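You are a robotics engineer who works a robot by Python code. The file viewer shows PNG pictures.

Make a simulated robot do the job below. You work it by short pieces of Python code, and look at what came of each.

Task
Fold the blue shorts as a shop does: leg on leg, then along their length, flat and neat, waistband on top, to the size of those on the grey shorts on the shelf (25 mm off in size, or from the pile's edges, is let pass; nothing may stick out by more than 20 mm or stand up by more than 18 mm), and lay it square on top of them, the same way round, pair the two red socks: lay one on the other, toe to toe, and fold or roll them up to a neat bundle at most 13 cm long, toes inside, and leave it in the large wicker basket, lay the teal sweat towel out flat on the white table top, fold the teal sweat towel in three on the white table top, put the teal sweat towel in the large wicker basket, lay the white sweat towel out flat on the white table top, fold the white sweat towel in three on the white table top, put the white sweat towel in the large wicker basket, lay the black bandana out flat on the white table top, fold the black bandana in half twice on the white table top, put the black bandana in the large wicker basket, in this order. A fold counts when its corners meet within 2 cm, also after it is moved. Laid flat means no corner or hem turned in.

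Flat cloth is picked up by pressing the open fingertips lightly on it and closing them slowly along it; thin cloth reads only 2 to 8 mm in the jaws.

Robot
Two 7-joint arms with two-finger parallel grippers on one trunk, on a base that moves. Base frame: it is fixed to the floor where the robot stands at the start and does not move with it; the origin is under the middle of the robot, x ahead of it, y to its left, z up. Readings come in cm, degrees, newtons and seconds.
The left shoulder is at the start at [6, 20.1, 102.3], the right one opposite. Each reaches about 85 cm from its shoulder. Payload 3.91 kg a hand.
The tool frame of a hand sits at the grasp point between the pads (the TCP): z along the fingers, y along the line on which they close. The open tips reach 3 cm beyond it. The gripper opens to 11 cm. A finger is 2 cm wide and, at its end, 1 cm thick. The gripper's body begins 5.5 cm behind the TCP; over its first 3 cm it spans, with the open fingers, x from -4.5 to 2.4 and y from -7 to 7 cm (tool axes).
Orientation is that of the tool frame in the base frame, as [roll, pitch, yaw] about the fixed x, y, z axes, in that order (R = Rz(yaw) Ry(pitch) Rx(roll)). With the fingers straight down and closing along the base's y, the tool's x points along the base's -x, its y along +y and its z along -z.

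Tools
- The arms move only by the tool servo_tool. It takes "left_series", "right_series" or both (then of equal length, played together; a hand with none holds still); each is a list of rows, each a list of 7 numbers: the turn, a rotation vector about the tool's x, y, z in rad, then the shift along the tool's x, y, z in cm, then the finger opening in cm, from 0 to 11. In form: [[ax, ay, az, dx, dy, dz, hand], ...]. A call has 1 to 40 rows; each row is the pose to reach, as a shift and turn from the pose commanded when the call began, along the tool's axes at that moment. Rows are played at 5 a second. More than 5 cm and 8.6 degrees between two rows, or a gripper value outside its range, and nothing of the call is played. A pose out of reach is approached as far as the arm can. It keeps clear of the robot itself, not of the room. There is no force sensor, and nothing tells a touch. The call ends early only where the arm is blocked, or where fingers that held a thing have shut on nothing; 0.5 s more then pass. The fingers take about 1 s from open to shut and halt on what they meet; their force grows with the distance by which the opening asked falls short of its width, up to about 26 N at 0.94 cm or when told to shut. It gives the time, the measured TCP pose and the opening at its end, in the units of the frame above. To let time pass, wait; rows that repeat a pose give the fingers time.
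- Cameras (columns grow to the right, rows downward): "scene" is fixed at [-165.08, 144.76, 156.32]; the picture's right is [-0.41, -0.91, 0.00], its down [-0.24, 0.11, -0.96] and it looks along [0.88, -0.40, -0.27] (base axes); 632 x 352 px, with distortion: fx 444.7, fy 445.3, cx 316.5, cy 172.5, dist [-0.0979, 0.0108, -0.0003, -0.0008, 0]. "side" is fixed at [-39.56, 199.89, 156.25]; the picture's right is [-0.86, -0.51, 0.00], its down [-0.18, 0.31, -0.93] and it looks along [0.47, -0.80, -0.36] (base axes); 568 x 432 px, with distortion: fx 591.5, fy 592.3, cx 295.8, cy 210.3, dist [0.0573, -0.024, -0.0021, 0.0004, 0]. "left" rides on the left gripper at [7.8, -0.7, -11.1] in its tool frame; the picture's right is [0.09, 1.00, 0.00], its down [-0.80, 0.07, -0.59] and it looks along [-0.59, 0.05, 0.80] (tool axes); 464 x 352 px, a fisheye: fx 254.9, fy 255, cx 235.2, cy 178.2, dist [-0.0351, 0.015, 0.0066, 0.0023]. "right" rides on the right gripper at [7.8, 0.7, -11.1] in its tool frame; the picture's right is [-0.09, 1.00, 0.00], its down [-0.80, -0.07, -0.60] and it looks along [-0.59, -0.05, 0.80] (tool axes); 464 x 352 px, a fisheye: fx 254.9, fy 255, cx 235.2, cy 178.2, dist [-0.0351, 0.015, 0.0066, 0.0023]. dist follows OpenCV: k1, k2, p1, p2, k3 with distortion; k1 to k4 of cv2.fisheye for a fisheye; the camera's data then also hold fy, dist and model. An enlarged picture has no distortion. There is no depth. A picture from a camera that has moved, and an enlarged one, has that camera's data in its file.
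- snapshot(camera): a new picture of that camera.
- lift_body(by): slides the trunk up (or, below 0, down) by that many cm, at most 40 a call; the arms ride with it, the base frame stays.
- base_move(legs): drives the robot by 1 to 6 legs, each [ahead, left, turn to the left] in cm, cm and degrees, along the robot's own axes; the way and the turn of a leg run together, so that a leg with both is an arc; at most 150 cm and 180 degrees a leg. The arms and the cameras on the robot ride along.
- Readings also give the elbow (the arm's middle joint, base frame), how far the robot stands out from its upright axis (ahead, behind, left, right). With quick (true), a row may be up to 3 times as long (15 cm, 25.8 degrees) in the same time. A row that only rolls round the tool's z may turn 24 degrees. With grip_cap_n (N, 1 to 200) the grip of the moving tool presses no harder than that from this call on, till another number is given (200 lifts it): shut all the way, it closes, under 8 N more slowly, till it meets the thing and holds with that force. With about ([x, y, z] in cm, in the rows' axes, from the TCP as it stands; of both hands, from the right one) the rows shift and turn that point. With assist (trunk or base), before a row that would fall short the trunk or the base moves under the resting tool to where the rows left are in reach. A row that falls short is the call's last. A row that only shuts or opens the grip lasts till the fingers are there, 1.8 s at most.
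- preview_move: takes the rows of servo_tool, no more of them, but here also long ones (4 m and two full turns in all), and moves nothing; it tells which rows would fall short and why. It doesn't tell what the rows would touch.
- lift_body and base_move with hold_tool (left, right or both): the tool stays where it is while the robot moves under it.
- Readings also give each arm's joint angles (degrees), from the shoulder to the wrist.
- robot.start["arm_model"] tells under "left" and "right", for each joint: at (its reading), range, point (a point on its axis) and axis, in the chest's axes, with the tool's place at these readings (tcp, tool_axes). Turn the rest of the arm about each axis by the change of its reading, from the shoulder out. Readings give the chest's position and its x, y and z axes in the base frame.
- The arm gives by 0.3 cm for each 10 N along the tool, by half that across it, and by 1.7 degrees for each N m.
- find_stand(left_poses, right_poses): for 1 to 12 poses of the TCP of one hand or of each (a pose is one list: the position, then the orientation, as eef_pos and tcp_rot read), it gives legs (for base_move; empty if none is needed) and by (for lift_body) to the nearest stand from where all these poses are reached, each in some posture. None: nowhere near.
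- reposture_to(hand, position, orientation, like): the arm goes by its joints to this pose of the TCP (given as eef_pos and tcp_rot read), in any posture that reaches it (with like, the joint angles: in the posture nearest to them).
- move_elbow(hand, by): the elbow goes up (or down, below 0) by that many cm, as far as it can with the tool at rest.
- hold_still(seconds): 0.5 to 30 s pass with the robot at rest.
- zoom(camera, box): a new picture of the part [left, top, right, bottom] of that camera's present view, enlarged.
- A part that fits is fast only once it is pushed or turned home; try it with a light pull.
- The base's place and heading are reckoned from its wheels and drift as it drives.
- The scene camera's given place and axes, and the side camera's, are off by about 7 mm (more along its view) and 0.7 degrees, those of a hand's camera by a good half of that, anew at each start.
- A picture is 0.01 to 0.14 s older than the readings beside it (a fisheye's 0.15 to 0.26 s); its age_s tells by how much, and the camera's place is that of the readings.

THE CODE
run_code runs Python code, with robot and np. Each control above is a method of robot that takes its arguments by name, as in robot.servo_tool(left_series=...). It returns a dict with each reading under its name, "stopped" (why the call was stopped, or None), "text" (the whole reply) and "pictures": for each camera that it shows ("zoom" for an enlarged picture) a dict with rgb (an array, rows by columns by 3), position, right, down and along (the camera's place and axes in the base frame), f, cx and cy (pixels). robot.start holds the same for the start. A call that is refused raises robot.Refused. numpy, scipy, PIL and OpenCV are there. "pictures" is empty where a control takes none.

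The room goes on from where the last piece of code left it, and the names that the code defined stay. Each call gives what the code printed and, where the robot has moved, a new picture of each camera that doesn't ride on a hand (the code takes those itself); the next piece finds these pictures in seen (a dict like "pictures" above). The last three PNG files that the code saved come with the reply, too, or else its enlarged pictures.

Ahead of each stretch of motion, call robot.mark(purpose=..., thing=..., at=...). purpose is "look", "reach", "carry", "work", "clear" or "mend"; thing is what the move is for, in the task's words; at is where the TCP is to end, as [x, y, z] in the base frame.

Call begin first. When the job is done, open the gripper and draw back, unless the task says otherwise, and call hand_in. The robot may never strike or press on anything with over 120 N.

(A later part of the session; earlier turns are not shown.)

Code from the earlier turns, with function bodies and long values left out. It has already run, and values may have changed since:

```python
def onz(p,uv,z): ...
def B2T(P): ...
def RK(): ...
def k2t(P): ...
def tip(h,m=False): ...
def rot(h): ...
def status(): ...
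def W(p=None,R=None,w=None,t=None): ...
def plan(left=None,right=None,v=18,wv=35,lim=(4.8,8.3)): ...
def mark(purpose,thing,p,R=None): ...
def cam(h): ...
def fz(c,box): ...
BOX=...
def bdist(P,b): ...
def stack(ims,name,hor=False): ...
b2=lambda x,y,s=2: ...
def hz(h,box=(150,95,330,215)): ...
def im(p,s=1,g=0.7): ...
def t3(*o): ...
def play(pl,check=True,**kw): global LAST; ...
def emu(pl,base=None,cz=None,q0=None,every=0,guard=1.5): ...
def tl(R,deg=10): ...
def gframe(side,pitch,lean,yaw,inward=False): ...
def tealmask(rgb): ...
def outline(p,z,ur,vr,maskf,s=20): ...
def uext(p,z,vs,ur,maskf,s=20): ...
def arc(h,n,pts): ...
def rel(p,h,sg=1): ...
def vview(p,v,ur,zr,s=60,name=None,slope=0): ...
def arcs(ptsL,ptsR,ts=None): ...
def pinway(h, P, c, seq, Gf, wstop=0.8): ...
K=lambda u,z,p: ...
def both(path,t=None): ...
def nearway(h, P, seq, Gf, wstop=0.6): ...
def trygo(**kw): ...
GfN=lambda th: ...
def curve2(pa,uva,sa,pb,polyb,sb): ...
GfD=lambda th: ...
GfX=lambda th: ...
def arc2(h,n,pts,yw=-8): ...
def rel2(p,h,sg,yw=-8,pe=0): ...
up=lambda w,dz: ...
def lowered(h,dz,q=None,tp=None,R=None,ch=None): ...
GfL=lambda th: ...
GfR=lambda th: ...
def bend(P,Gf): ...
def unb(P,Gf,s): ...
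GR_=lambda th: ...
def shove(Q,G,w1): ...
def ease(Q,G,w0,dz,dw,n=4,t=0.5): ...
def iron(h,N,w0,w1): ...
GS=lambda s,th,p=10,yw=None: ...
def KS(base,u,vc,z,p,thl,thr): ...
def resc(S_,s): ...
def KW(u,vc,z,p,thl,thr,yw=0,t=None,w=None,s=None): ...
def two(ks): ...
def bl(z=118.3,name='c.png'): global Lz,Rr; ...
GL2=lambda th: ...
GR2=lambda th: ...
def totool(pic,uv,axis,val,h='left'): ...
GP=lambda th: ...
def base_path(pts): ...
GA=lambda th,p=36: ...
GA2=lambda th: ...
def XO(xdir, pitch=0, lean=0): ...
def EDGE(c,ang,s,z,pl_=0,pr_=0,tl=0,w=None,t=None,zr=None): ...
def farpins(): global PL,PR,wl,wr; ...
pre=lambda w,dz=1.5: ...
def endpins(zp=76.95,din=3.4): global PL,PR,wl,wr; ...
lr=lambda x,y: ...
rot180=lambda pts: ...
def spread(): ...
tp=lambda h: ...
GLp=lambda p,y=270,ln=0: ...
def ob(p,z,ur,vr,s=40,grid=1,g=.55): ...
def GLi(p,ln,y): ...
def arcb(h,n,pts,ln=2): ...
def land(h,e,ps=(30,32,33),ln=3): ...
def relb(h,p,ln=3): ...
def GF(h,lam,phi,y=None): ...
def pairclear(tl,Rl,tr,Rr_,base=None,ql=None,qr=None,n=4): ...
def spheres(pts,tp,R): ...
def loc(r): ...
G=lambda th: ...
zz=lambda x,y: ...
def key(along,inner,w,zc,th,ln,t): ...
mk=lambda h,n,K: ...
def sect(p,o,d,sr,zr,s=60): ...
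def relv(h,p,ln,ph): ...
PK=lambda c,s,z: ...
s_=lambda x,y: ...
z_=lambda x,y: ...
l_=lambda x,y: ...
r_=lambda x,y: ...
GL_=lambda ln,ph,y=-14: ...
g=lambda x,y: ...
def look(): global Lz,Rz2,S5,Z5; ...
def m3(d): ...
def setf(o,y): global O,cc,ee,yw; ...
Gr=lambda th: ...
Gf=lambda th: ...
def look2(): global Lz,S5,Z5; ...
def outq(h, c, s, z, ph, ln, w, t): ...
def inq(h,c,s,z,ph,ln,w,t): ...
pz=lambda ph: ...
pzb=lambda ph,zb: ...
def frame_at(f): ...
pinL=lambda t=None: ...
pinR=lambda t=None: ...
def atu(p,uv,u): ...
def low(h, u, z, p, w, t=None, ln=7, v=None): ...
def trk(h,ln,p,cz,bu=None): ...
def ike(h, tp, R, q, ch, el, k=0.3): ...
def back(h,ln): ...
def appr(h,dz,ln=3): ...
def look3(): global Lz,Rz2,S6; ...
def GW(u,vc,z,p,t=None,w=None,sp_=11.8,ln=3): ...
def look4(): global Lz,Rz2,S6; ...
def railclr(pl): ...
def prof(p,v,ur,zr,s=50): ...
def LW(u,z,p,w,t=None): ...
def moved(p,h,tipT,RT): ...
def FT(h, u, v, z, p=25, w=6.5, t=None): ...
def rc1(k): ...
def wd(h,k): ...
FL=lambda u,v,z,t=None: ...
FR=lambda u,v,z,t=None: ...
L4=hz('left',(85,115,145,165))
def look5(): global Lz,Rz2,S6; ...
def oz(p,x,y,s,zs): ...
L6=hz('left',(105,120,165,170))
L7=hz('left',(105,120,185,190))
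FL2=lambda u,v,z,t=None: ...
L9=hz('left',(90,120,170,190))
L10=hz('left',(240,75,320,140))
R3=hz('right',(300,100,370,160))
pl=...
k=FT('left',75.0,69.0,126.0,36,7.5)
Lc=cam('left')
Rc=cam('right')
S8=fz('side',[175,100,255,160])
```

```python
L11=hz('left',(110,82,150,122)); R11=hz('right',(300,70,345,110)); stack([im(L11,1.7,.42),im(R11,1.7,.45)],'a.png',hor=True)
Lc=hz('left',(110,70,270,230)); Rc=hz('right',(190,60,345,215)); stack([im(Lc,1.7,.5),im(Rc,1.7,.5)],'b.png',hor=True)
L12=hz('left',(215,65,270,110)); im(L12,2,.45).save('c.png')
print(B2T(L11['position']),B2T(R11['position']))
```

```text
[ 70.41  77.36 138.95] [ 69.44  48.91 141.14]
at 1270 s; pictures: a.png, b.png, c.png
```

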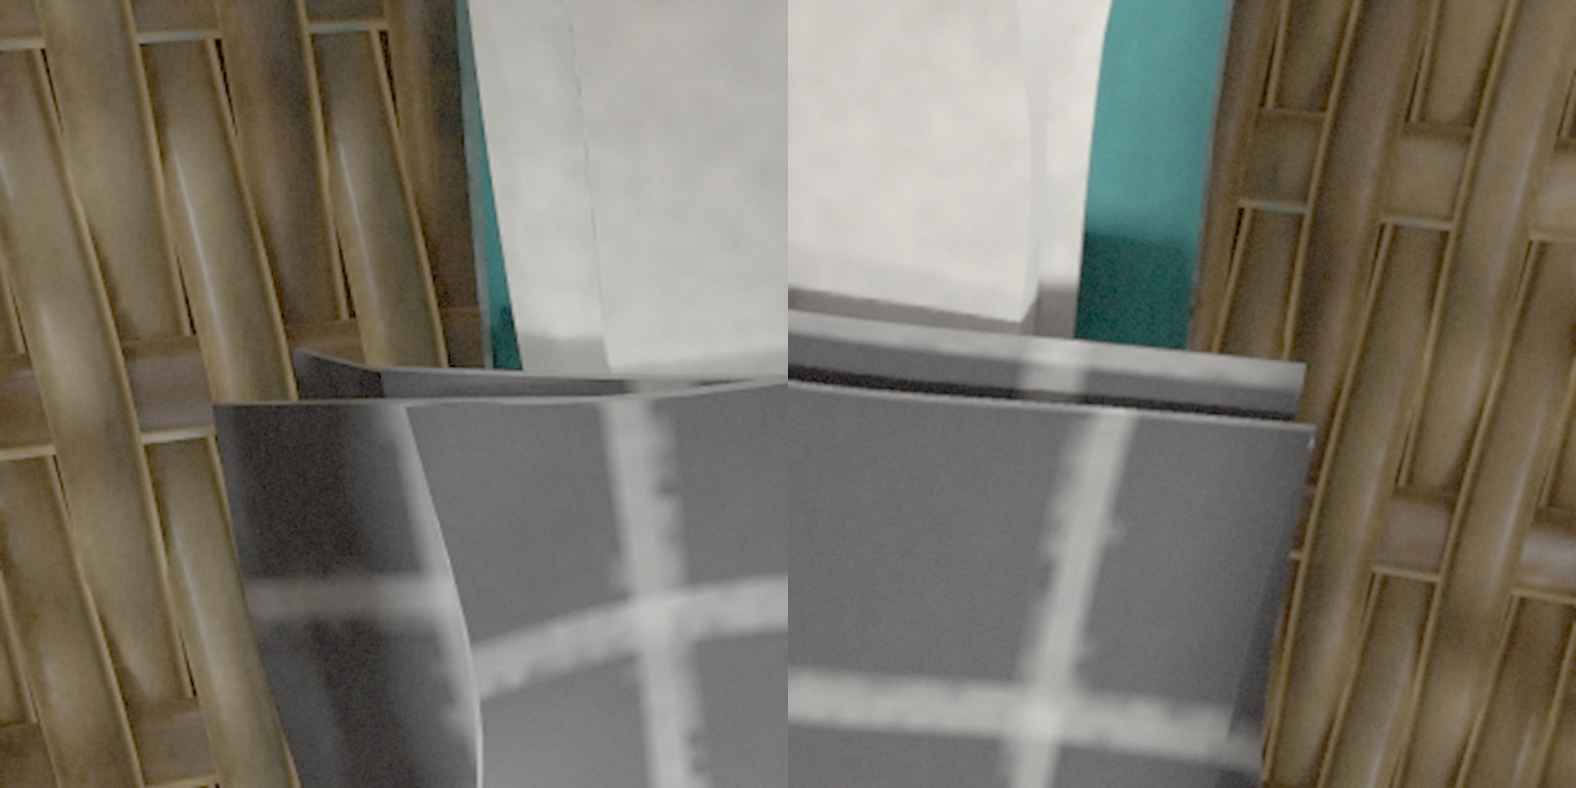

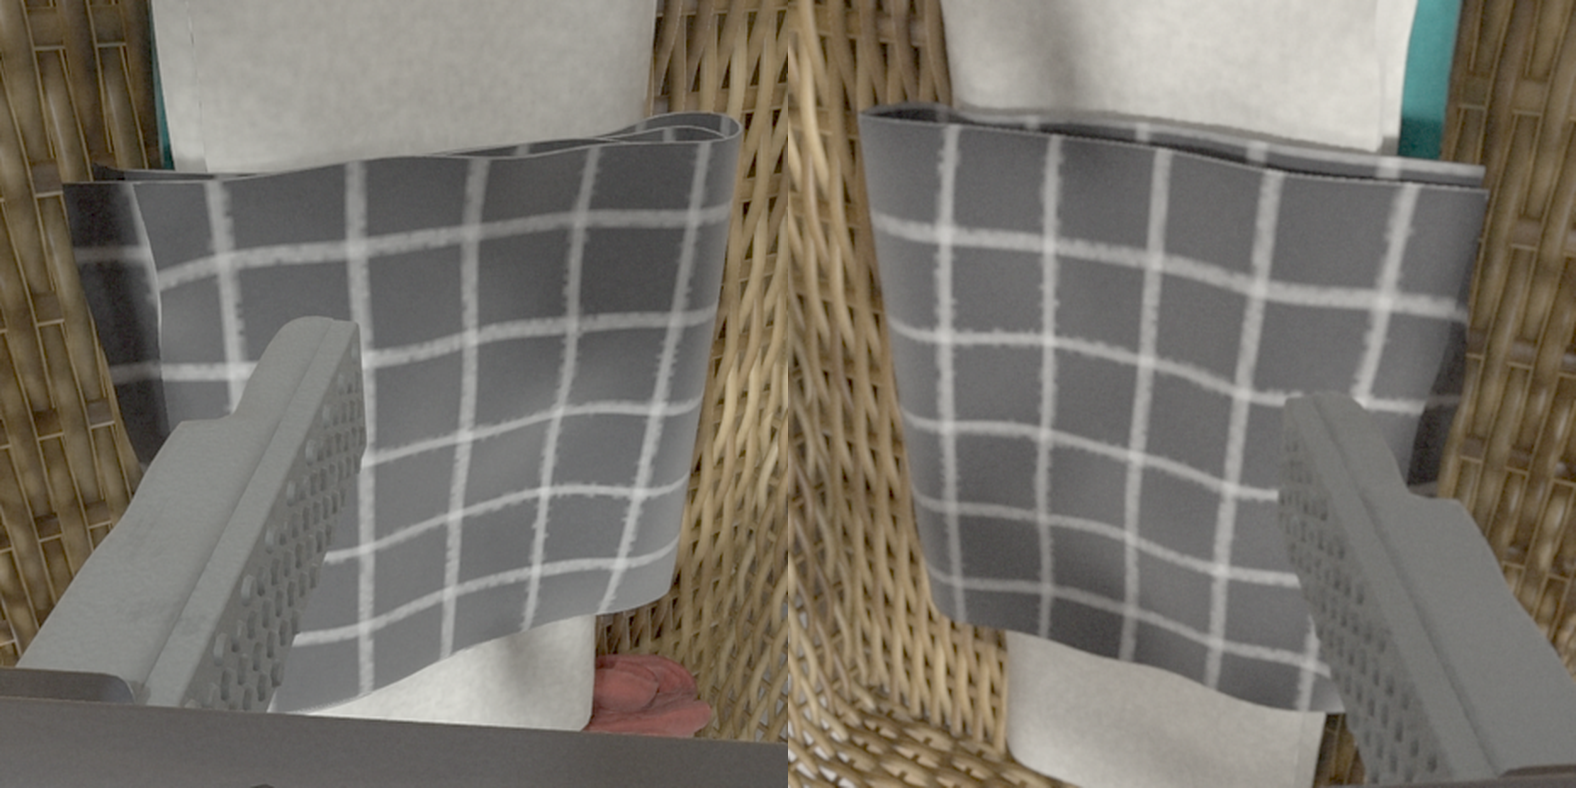

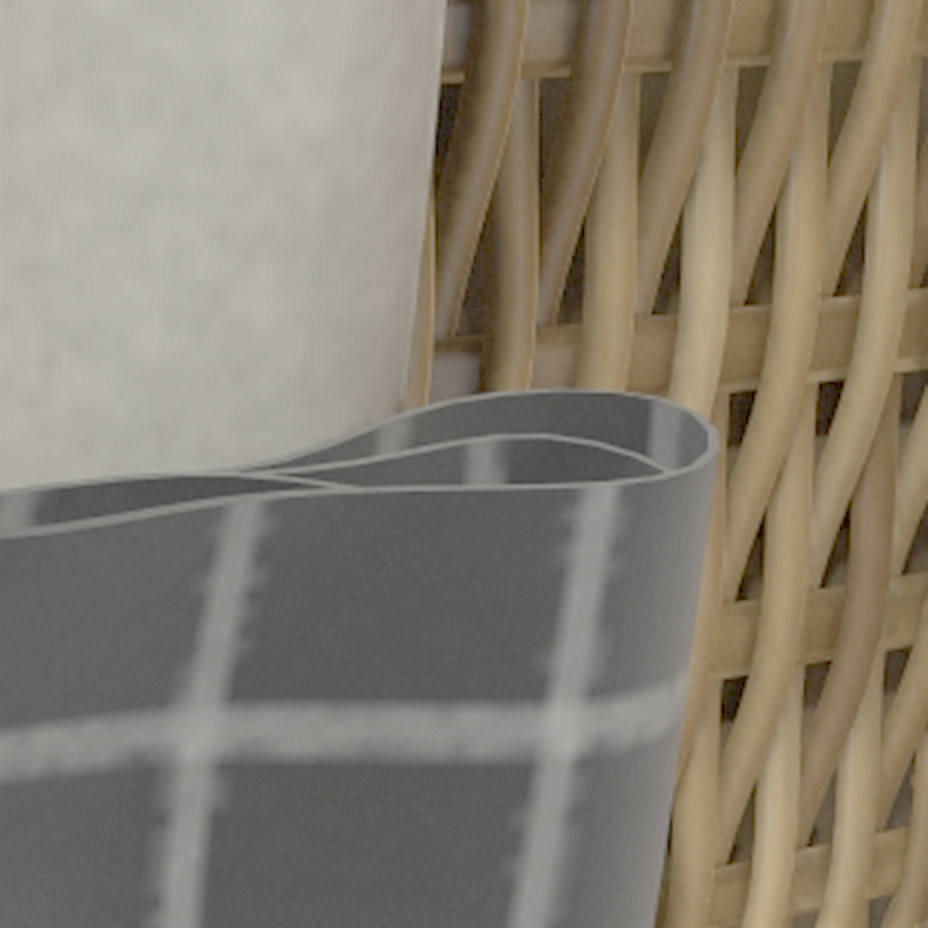

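```python
print('flap edge',oz(L11,610,372,1.7,[120.2]),'lower',oz(L11,524,368,1.7,[119.3]))
for n,b,zs in [('A',(295,351),(117.6,118.1,119)),('B',(380,368),(118.7,119.2,119.7)),('C',(213,405),(118,118.5,119,120)),('Cl1',(385,403),(119,119.5,120)),('D',(405,408),(119.5,120,120.5,121)),('Dl1',(628,398),(120.1,120.5,121))]:
    print(n,oz(L11,*b,1.7,zs))
for n,a,b in [('A',(295,351),(105,191)),('B',(380,368),(190,204)),('C',(213,405),(27,254)),('Cl1',(385,403),(215,235)),('floor',(143,443),(20,247)),('stake',(285,325),(148,142))]:
    print(n,t3((L11,b2(*a,1.7)),(L9,b2(*b,1.7))))
P={(1,1):((226,262),(1310,662)),(2,1):((357,250),(1216,648)),(3,1):((471,232),(1131,611)),(4,1):((580,219),(1047,590)),(5,1):((693,218),(957,582)),(4,3):((553,413),(1044,433)),(5,3):((654,408),(948,427)),(3,5):((449,593),(1155,262)),(4,5):((535,572),(1050,243)),(5,5):((623,564),(945,234)),(2,5):((365,630),(1260,290))}
for k,(a,b) in P.items(): print(k,t3((Lc,b2(*a,1.7)),(Rc,b2(b[0]-788,b[1],1.7))))
R12=hz('right',(285,175,325,210)); im(R12,2,.45).save('a.png')
```

```text
flap edge [[75.72, 69.8, 120.2]] lower [[75.43, 69.55, 119.3]]
A [[74.41, 69.21, 117.6], [74.32, 69.4, 118.1], [74.15, 69.75, 119.0]]
B [[74.69, 69.45, 118.7], [74.58, 69.64, 119.2], [74.48, 69.84, 119.7]]
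C [[73.76, 69.09, 118.0], [73.68, 69.29, 118.5], [73.6, 69.49, 119.0], [73.44, 69.88, 120.0]]
Cl1 [[74.61, 69.34, 119.0], [74.5, 69.54, 119.5], [74.4, 69.74, 120.0]]
D [[74.62, 69.49, 119.5], [74.51, 69.69, 120.0], [74.4, 69.89, 120.5], [74.29, 70.1, 121.0]]
Dl1 [[75.83, 69.58, 120.1], [75.71, 69.75, 120.5], [75.57, 69.95, 121.0]]
A (array([ 73.94,  70.07, 119.58]), [0.13, 0.13])
B (array([ 74.39,  69.91, 119.65]), [0.12, 0.12])
C (array([ 73.38,  69.94, 119.91]), [0.11, 0.11])
Cl1 (array([ 74.48,  69.51, 119.3 ]), [0.07, 0.07])
floor (array([ 73.41,  68.51, 116.94]), [0.04, 0.04])
stake (array([ 74.46,  69.22, 117.05]), [0.04, 0.04])
(1, 1) (array([ 75.74,  68.21, 120.39]), [0.02, 0.02])
(2, 1) (array([ 78.02,  68.22, 120.95]), [0.02, 0.02])
(3, 1) (array([ 80.53,  68.04, 120.8 ]), [0.03, 0.03])
(4, 1) (array([ 82.97,  67.99, 121.09]), [0.02, 0.02])
(5, 1) (array([ 85.36,  67.93, 121.97]), [0.04, 0.04])
(4, 3) (array([ 82.74,  63.09, 120.89]), [0.09, 0.09])
(5, 3) (array([ 85.07,  63.03, 121.77]), [0.05, 0.05])
(3, 5) (array([ 79.86,  58.4 , 120.68]), [0.03, 0.03])
(4, 5) (array([ 82.28,  58.23, 120.93]), [0.02, 0.02])
(5, 5) (array([ 84.58,  58.07, 121.68]), [0.03, 0.03])
(2, 5) (array([ 77.42,  58.52, 120.93]), [0.01, 0.01])
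at 1270 s; pictures: a.png
```

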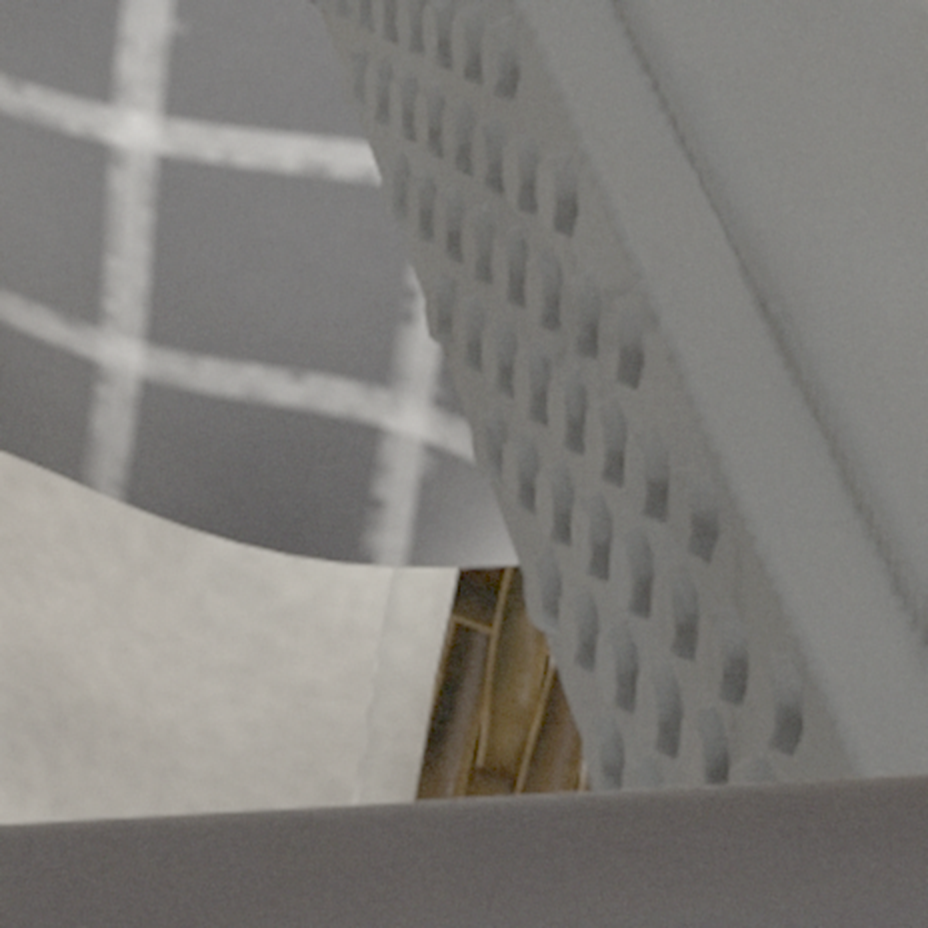

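```python
pl=plan(left=[W(tip('left')+[-1.0,0,0.8],None,10.8,0.8)],right=[W(tip('right')+[-1.5,0,0.8],None,10.8,0.8)],v=8)
print(railclr(pl)); emu(pl,guard=0.8)
mark("clear","black bandana",tip('left')+[-1.0,0,0.8],rot('left'))
play(pl); status()
Lc=cam('left'); Rc=cam('right'); stack([im(Lc,1.6,.55),im(Rc,1.6,.55)],'b.png',hor=True)
R12=hz('right',(275,165,320,210)); L11=hz('left',(115,75,160,120)); stack([im(L11,1.7,.42),im(R12,1.7,.42)],'a.png',hor=True)
```

```text
2.13
left rows 6 q [-13.  51.  44.  34. -66.  80. -62.] elbow [ 39.  85. 136.] wrist [ 64.  70. 149.] err 0.0 {'upper': 5.0, 'bfront': 6.4}
right rows 6 q [-16.  50.  38.  31. -60.  85. -63.] elbow [ 39.  42. 137.] wrist [ 63.  56. 151.] err 0.01 {'upper': 3.4}
arm-arm 2.8
t 1271.2 base [ 7.51 62.63] 0.4 chest z 114.2
  left tip [ 77.82  69.02 129.49] dev [ 0.08  0.02 -0.02] 0.16 w 10.56 elbow [ 39.06  84.89 136.2 ] q [-13.5, 51.2, 43.7, 33.5, -65.9, 80.4, -62.2]
  right tip [ 75.95  57.53 130.82] dev [0.07 0.03 0.  ] 0.2 w 10.82 elbow [ 38.28  42.25 137.4 ] q [-16.1, 49.3, 38.3, 31.4, -59.8, 84.5, -63.4]
at 1271 s; pictures: scene, side, b.png, a.png
```

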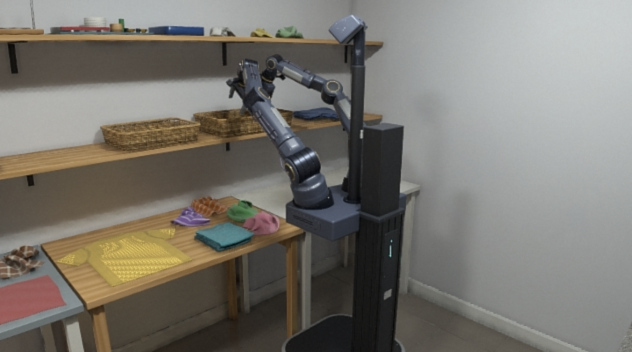

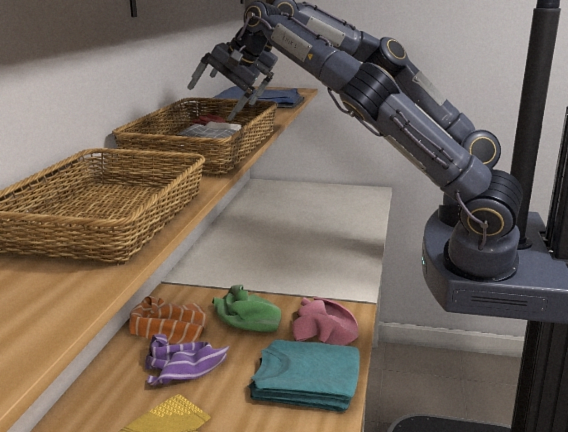

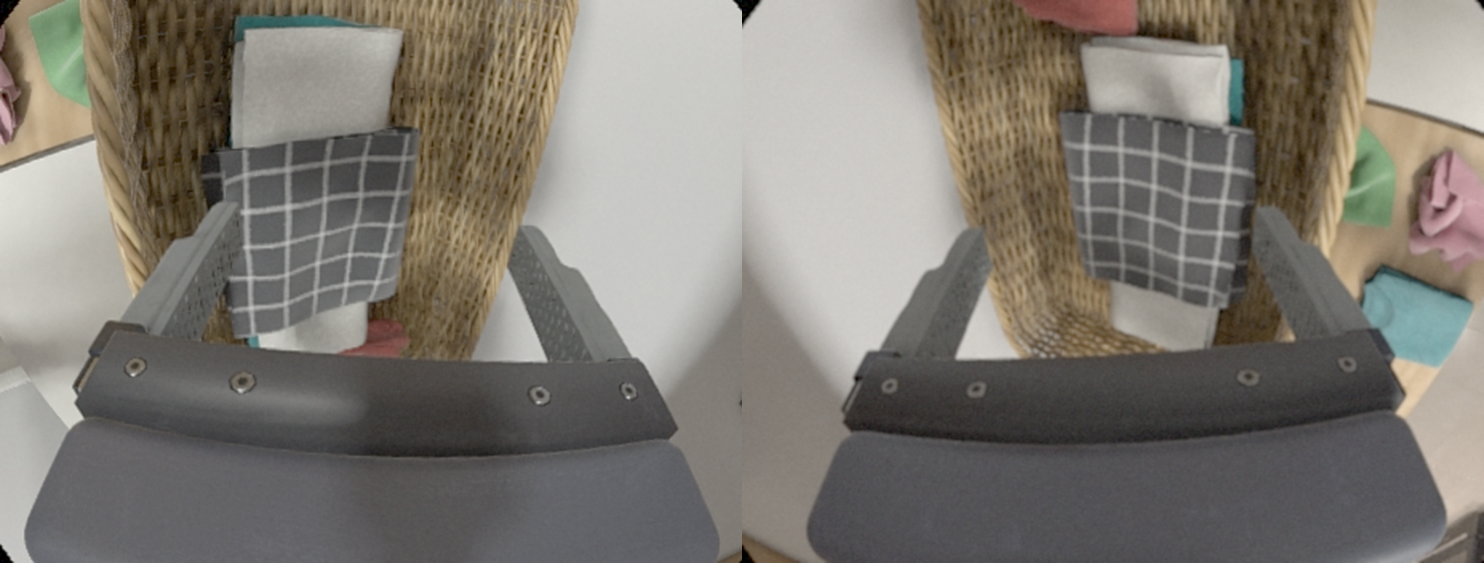

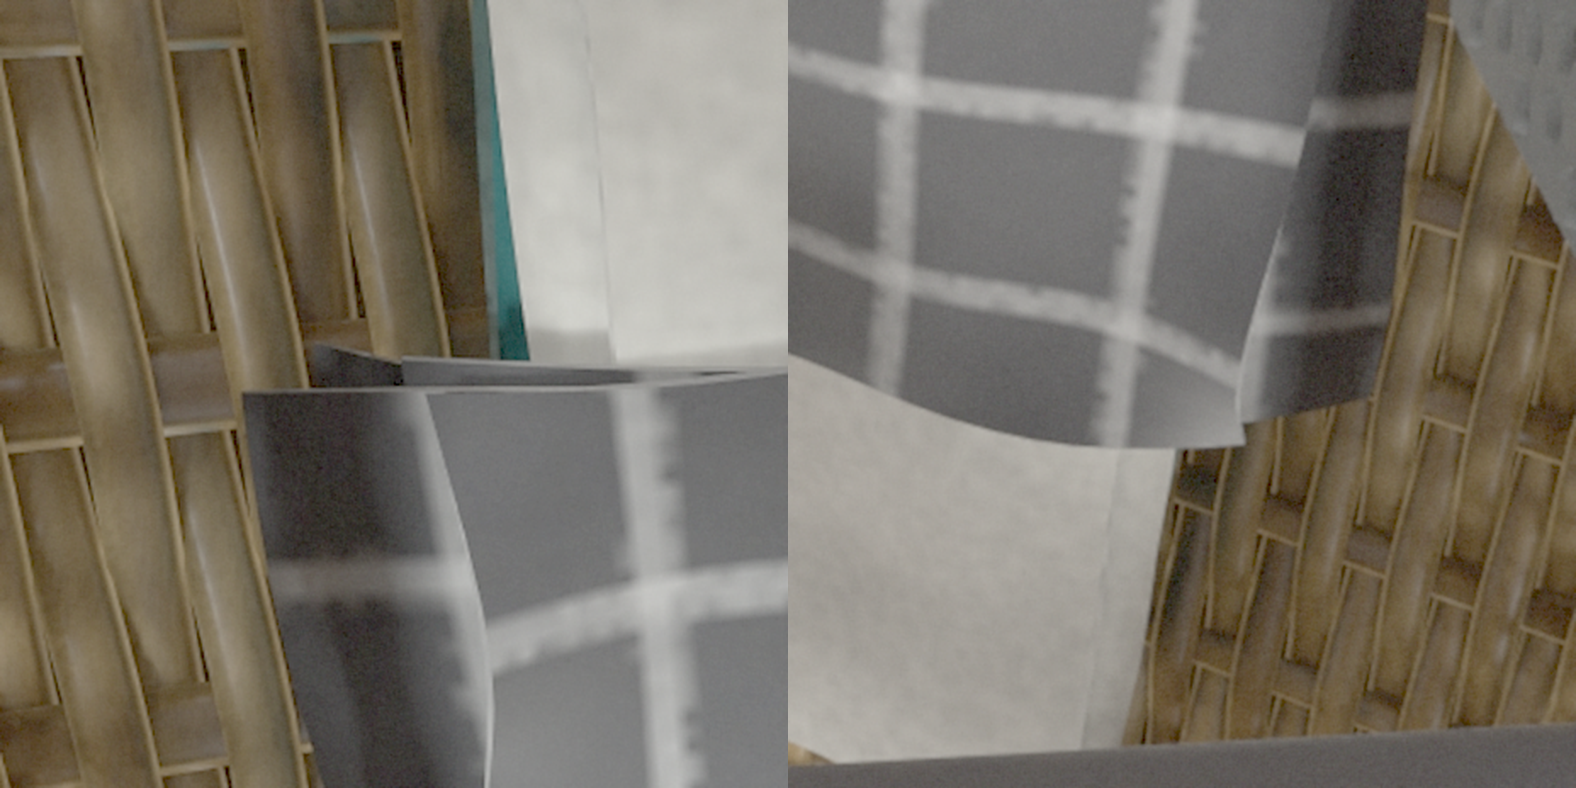

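```python
X={}
for n,a,b in [('D',(427,394),(1246,444)),('C',(242,391),(1370,398)),('Dl1',(636,388),(1110,446)),('Dr1',(487,660),(1238,378)),('Cr1',(268,578),(1390,312)),('(1,1)',(660,604),(1126,325))]:
    X[n],e=t3((L11,b2(*a,1.7)),(R12,b2(b[0]-788,b[1],1.7))); print(n,X[n],e)
print('DC',np.linalg.norm(X['D']-X['C']))
for n,b in [('A',(316,344)),('B',(403,357))]:
    for z in (117.5,118,118.5,119,119.5):
        P=np.array(oz(L11,*b,1.7,[z])[0]); print(n,P,'to D %.2f to C %.2f'%(np.linalg.norm(P-X['D']),np.linalg.norm(P-X['C'])))
# A and B with older views (they have hardly moved)
for n,a,olds in [('A',(316,344),[(L9,105,191,1.7),(L7,187,104,1.7),(L6,30,218,1.7),(L4,278,287,2.4)]),('B',(403,357),[(L9,190,204,1.7),(L7,261,139,1.7),(L6,128,258,1.7),(L4,408,335,2.4)]),('C',(242,391),[(L9,27,254,1.7),(L7,108,184,1.7)])]:
    for p,x,y,s in olds: print(n,t3((L11,b2(*a,1.7)),(p,b2(x,y,s))))
```

```text
D [ 74.47  69.72 119.99] [0.03, 0.03]
C [ 73.56  69.51 118.99] [0.03, 0.03]
Dl1 [ 75.66  69.78 120.57] [0.01, 0.01]
Dr1 [ 74.37  68.21 120.73] [0.01, 0.01]
Cr1 [ 73.46  68.28 119.07] [0.01, 0.01]
(1,1) [ 75.64  68.24 120.44] [0.02, 0.02]
DC 1.3632314550361562
A [ 74.44  69.21 117.5 ] to D 2.54 to C 1.76
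A [ 74.33  69.39 118.  ] to D 2.02 to C 1.26
A [ 74.22  69.57 118.5 ] to D 1.52 to C 0.82
A [ 74.11  69.75 119.  ] to D 1.05 to C 0.60
A [ 73.99  69.94 119.5 ] to D 0.72 to C 0.79
B [ 75.01  69.03 117.5 ] to D 2.64 to C 2.13
B [ 74.89  69.22 118.  ] to D 2.09 to C 1.68
B [ 74.76  69.41 118.5 ] to D 1.55 to C 1.30
B [ 74.64  69.59 119.  ] to D 1.01 to C 1.08
B [ 74.51  69.78 119.5 ] to D 0.50 to C 1.11
A (array([ 73.94,  69.99, 119.41]), [0.11, 0.11])
A (array([ 74.53,  69.04, 117.03]), [0.02, 0.02])
A (array([ 74.26,  69.48, 118.21]), [0.02, 0.02])
A (array([ 74.57,  68.99, 116.8 ]), [0.04, 0.04])
B (array([ 74.37,  69.97, 119.77]), [0.11, 0.11])
B (array([ 74.7 ,  69.49, 118.69]), [0.02, 0.02])
B (array([ 74.57,  69.7 , 119.26]), [0.01, 0.01])
B (array([ 74.97,  69.09, 117.68]), [0.01, 0.01])
C (array([ 73.36,  69.9 , 119.83]), [0.09, 0.09])
C (array([ 73.62,  69.46, 118.84]), [0.0, 0.0])
at 1271 s; pictures: none, as the robot has not moved
```

```python
La=hz('left',(135,0,265,100)); Ra=hz('right',(190,0,330,100)); stack([im(La,1.7,.7),im(Ra,1.7,.7)],'a.png',hor=True)
S9=fz('side',[170,70,320,160]); im(S9,2,.7).save('b.png')
Ra2=hz('right',(130,0,290,60)); im(Ra2,2,.7).save('c.png')
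```

```text
at 1271 s; pictures: a.png, b.png, c.png
```

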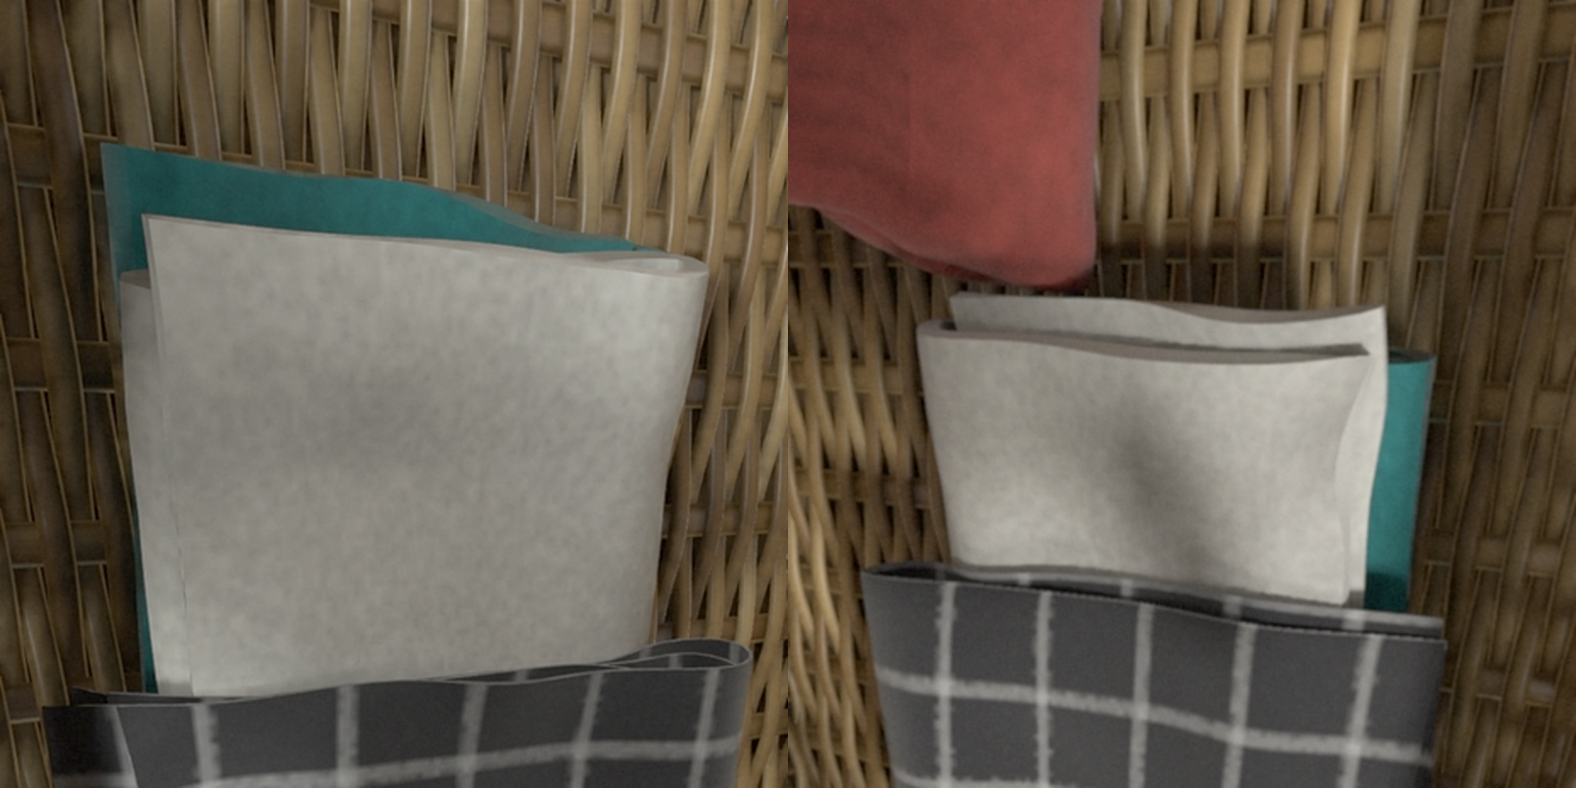

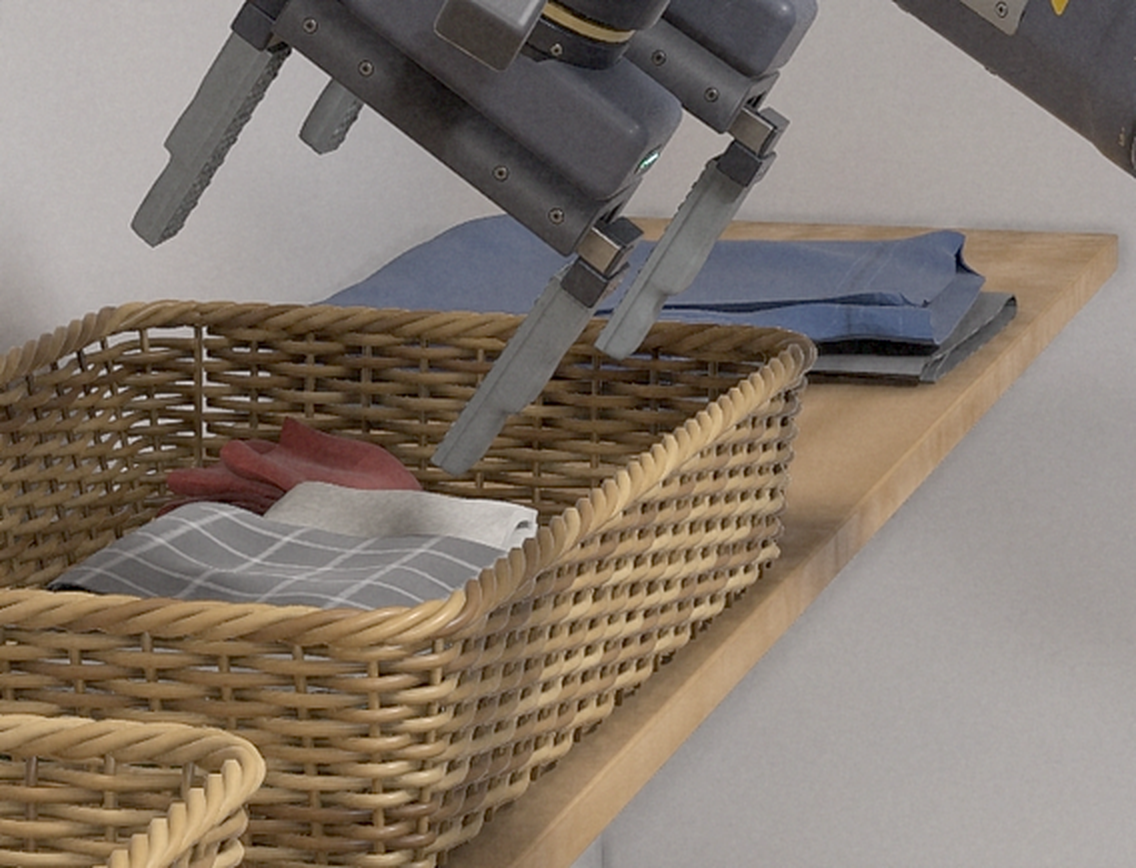

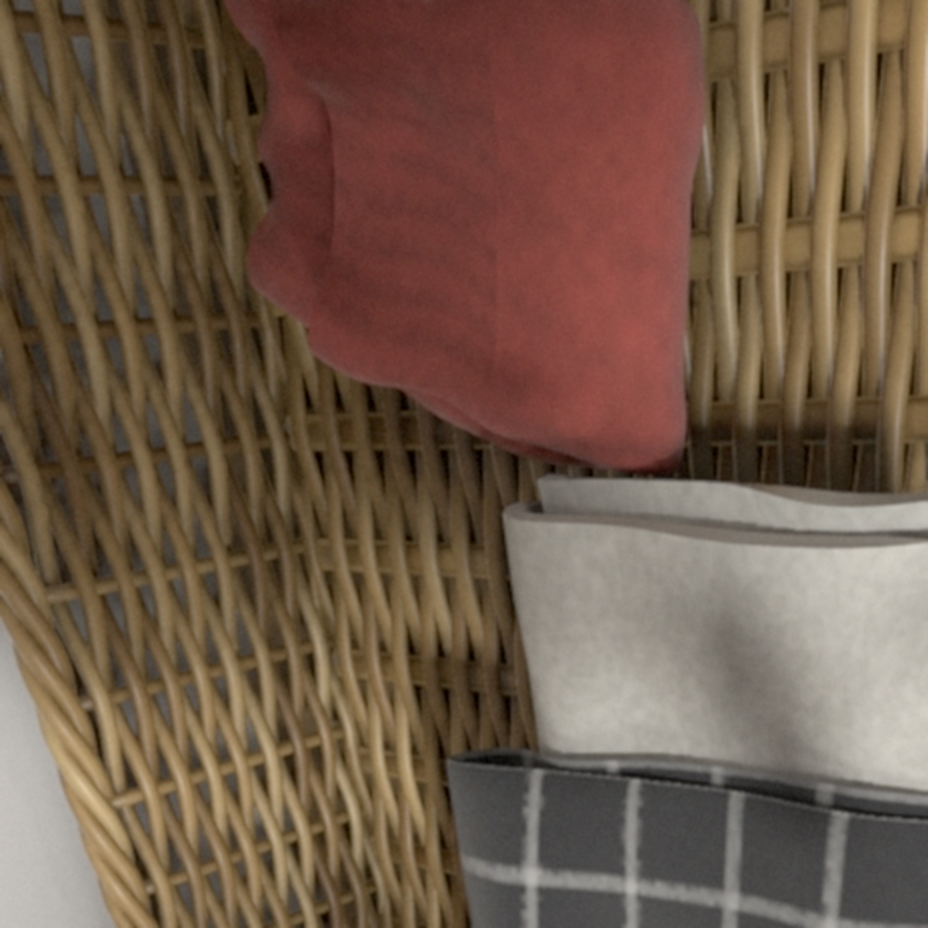

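```python
def G2(u,z,p,dv=0,t=None): return W([u,69.0+dv,z],gframe(1,p,3,0),10.8,t),W([u,57.3-dv,z],gframe(-1,p,3,0),10.8,t)
ks=[G2(73.5,132.3,38,0),G2(66,132.6,39,0.5),G2(54,128.5,40,2.5)]
pl=plan(**two(ks),v=14)
# lowest edge of the near finger against the rim
mn=99
for h,(pk,Rk,ww) in pl.items():
    for i in range(len(pk)):
        R=RK()@Rk[i]; tp=k2t(pk[i]+3*Rk[i][:,2])
        for sg in(-1,1):
            for o in (0,1.0): mn=min(mn,bdist((tp+sg*(ww[i]/2+o)*R[:,1])[None],BOX['bfront'])[0])
print('finger',round(mn,2),'rail',railclr(pl)); emu(pl,guard=1.5)
assert mn>1.8
mark("clear","black bandana",ks[-1][0]['p'],ks[-1][0]['R'])
play(pl); status()
Lc=cam('left'); Rc=cam('right'); stack([im(Lc,1.6,.6),im(Rc,1.6,.6)],'b.png',hor=True)
S9=fz('side',[170,70,320,160]); im(S9,2,.7).save('a.png')
```

```text
finger 2.14 rail 2.48
left rows 12 q [  9.   6.  53.  99. -48.  63. -38.] elbow [ 17.  95. 146.] wrist [ 39.  73. 146.] err 0.03 {'upper': 4.5, 'bfront': 7.7}
right rows 12 q [  1.   5.  44.  99. -47.  62. -38.] elbow [ 17.  31. 146.] wrist [ 39.  54. 146.] err 0.02 {'upper': 3.5}
arm-arm 2.7
t 1274.1 base [ 7.51 62.63] 0.4 chest z 114.31
  left tip [ 54.    71.62 128.52] dev [-0.    0.12  0.02] 0.23 w 10.56 elbow [ 17.2   95.36 145.7 ] q [9.1, 6.5, 53.4, 99.1, -48.5, 62.6, -37.8]
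  right tip [ 54.04  54.84 128.38] dev [ 0.04  0.04 -0.12] 0.21 w 10.82 elbow [ 17.08  31.33 145.9 ] q [2.1, 5.7, 45.2, 99.2, -47.2, 62.0, -38.2]
at 1274 s; pictures: scene, side, b.png, a.png
```

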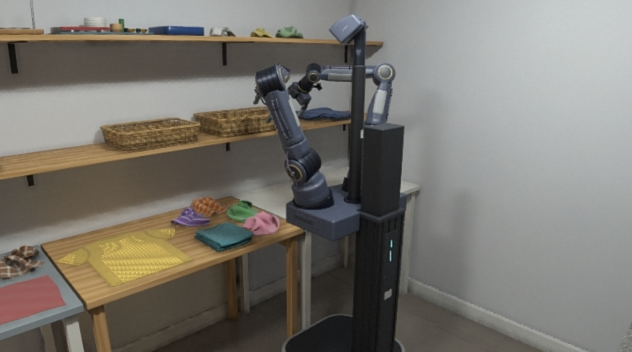

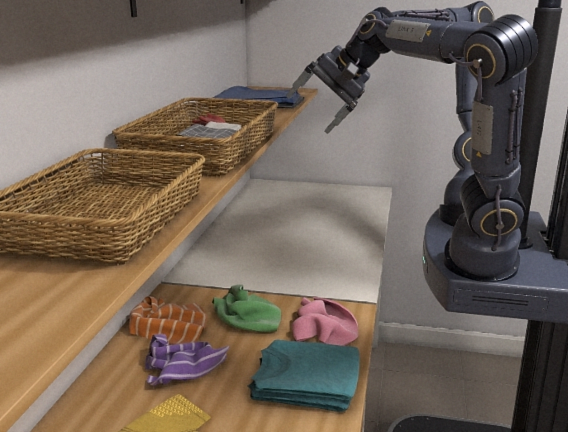

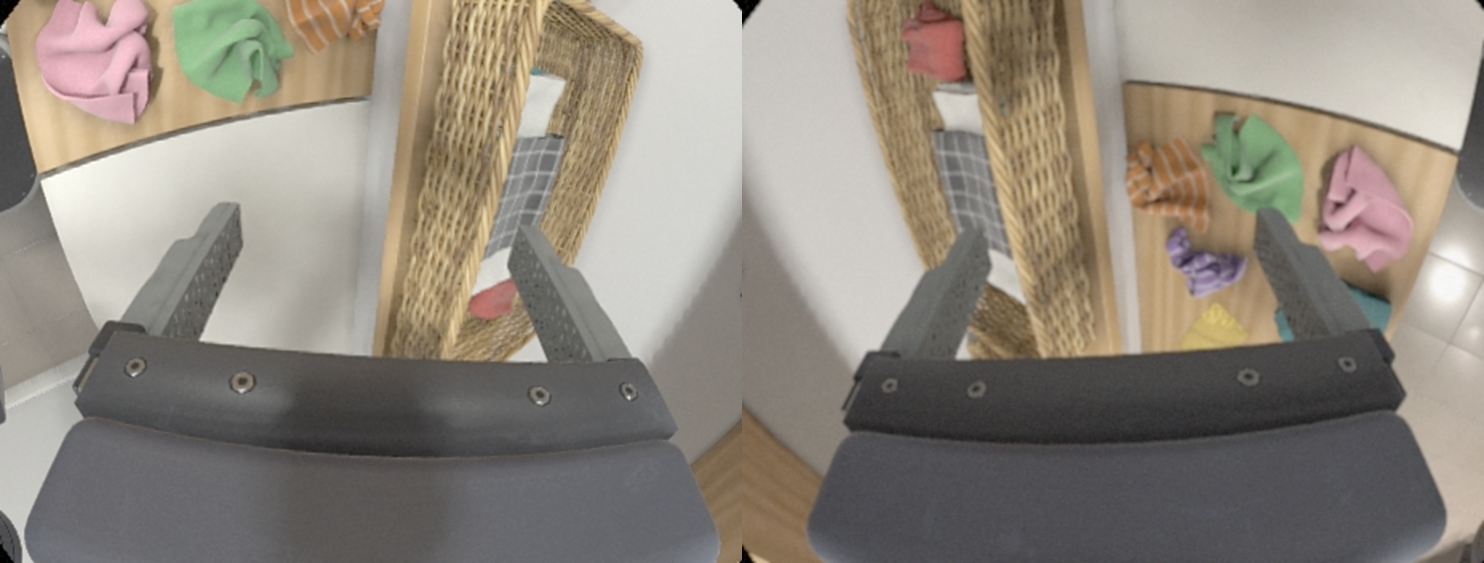

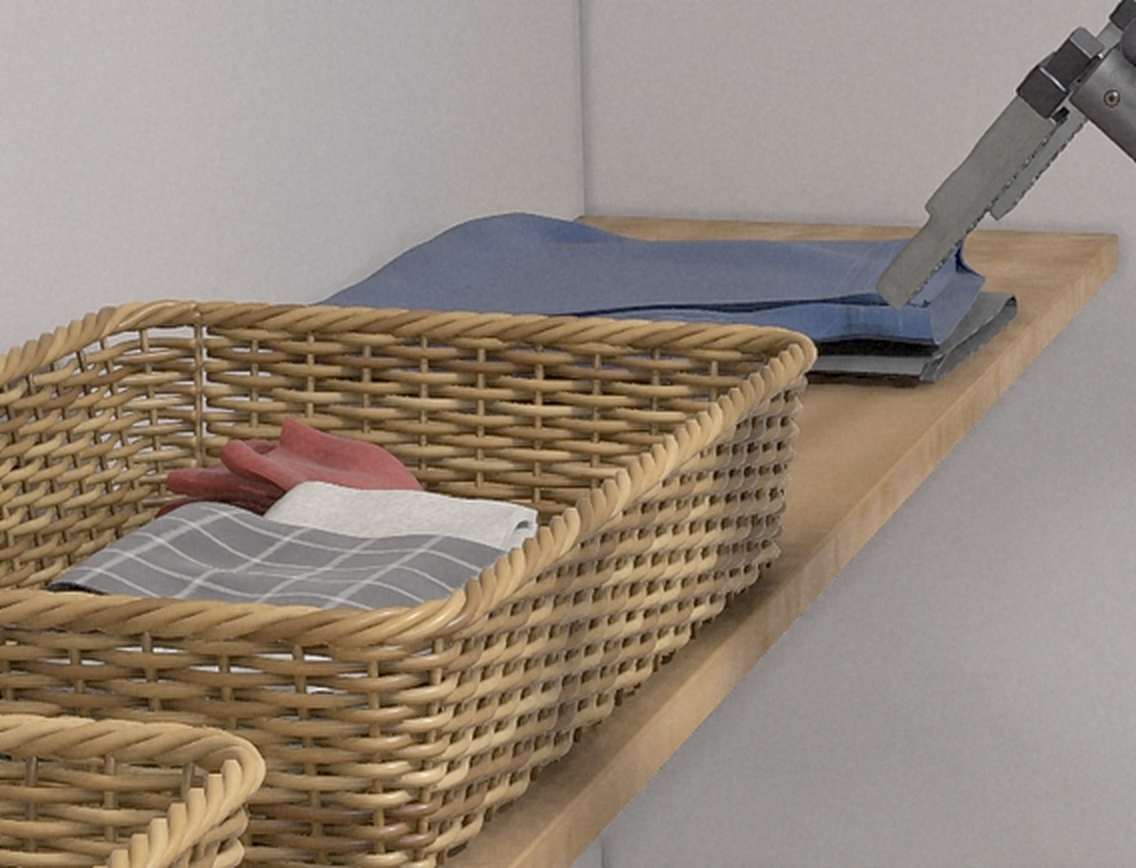

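```python
Sa=fz('side',[208,72,318,118]); Sb=fz('scene',[288,95,360,130]); stack([im(Sa,1.8,.7),im(Sb,1.6,.7)],'a.png')
Rs=hz('right',(90,0,160,62)); im(Rs,1.8,.7).save('b.png')
print(Sa['rgb'].shape,Sb['rgb'].shape)
```

```text
(434, 568, 3) (351, 632, 3)
at 1274 s; pictures: a.png, b.png
```

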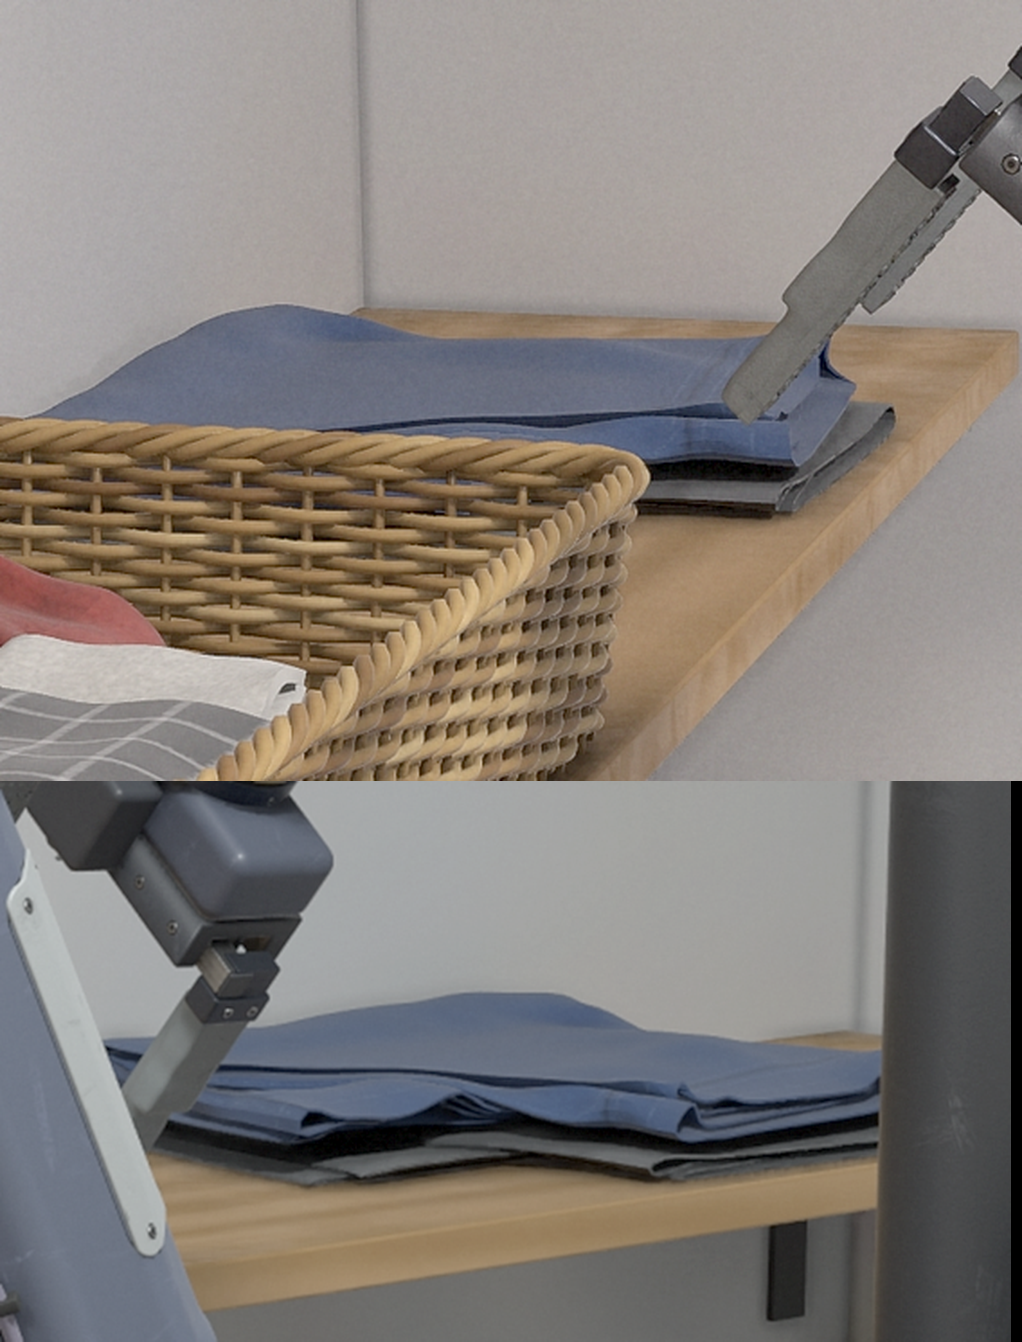

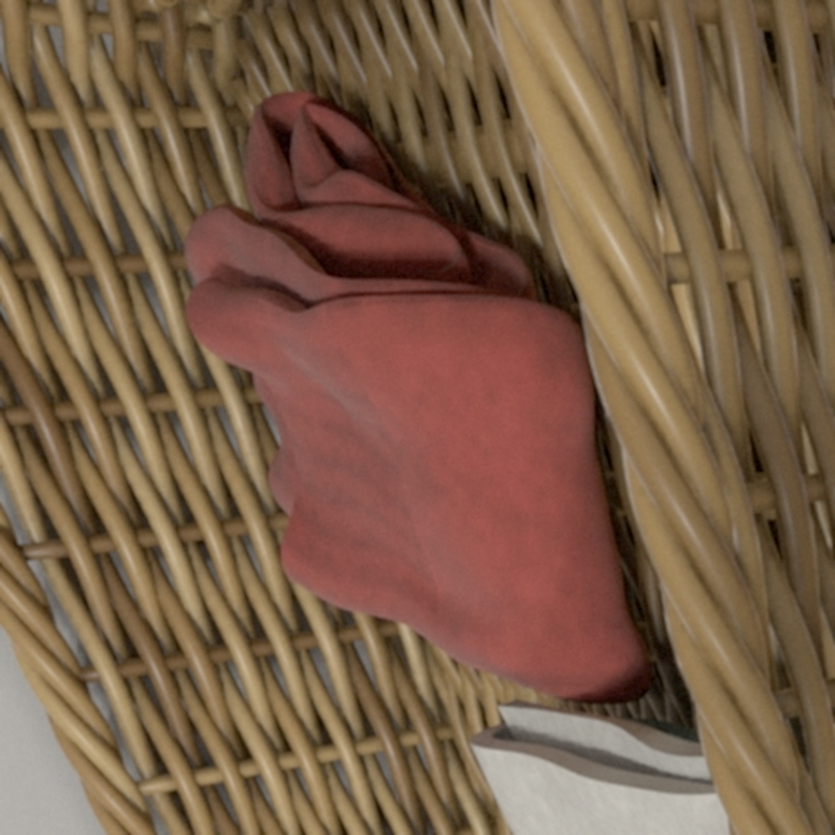

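```python
def alongv(p,x,y,s,vs):
    o=B2T(p['position']); q=B2T(onz(p,b2(x,y,s),100.0)[0]); d=q-o
    return [np.round(o+d*(v-o[1])/d[1],1).tolist() for v in vs]
def alongu(p,x,y,s,us):
    o=B2T(p['position']); q=B2T(onz(p,b2(x,y,s),100.0)[0]); d=q-o
    return [np.round(o+d*(u-o[0])/d[0],1).tolist() for u in us]
print('hump tri',t3((Sa,b2(285,305,1.8)),(Sb,b2(555,994-781,1.6))))
print('hump side',alongv(Sa,285,305,1.8,(0,5,10,15,20)))
print('flat side',alongv(Sa,560,339,1.8,(0,5,10,15,20)))
print('hump scene',alongu(Sb,520,993-781,1.6,(86,89,92,95)))
print('hump scene L',alongu(Sb,300,1020-781,1.6,(86,89,92,95)))
print('flat scene',alongu(Sb,720,1038-781,1.6,(76,80,84,88)))
print('front top',alongu(Sb,600,1083-781,1.6,(70,72)),alongu(Sb,300,1072-781,1.6,(70,72)))
print('shelf front',alongu(Sb,600,1195-781,1.6,(67,)))
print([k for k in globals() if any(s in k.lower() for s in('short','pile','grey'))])
```

```text
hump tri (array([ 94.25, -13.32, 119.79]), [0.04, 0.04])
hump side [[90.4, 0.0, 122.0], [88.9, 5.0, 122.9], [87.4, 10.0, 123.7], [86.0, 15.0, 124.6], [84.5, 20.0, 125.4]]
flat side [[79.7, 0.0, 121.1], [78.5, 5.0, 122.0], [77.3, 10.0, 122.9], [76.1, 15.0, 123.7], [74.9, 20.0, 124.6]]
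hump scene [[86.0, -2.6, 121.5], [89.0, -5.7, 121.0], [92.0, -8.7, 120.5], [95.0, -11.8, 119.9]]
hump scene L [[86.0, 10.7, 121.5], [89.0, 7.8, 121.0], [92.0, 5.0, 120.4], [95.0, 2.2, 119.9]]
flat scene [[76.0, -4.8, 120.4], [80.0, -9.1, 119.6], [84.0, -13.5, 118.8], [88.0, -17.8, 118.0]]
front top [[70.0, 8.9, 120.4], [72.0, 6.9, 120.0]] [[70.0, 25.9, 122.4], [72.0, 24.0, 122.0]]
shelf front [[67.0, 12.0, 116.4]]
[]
at 1274 s; pictures: none, as the robot has not moved
```

Request:
hand_in()

```text
Handed in.
```

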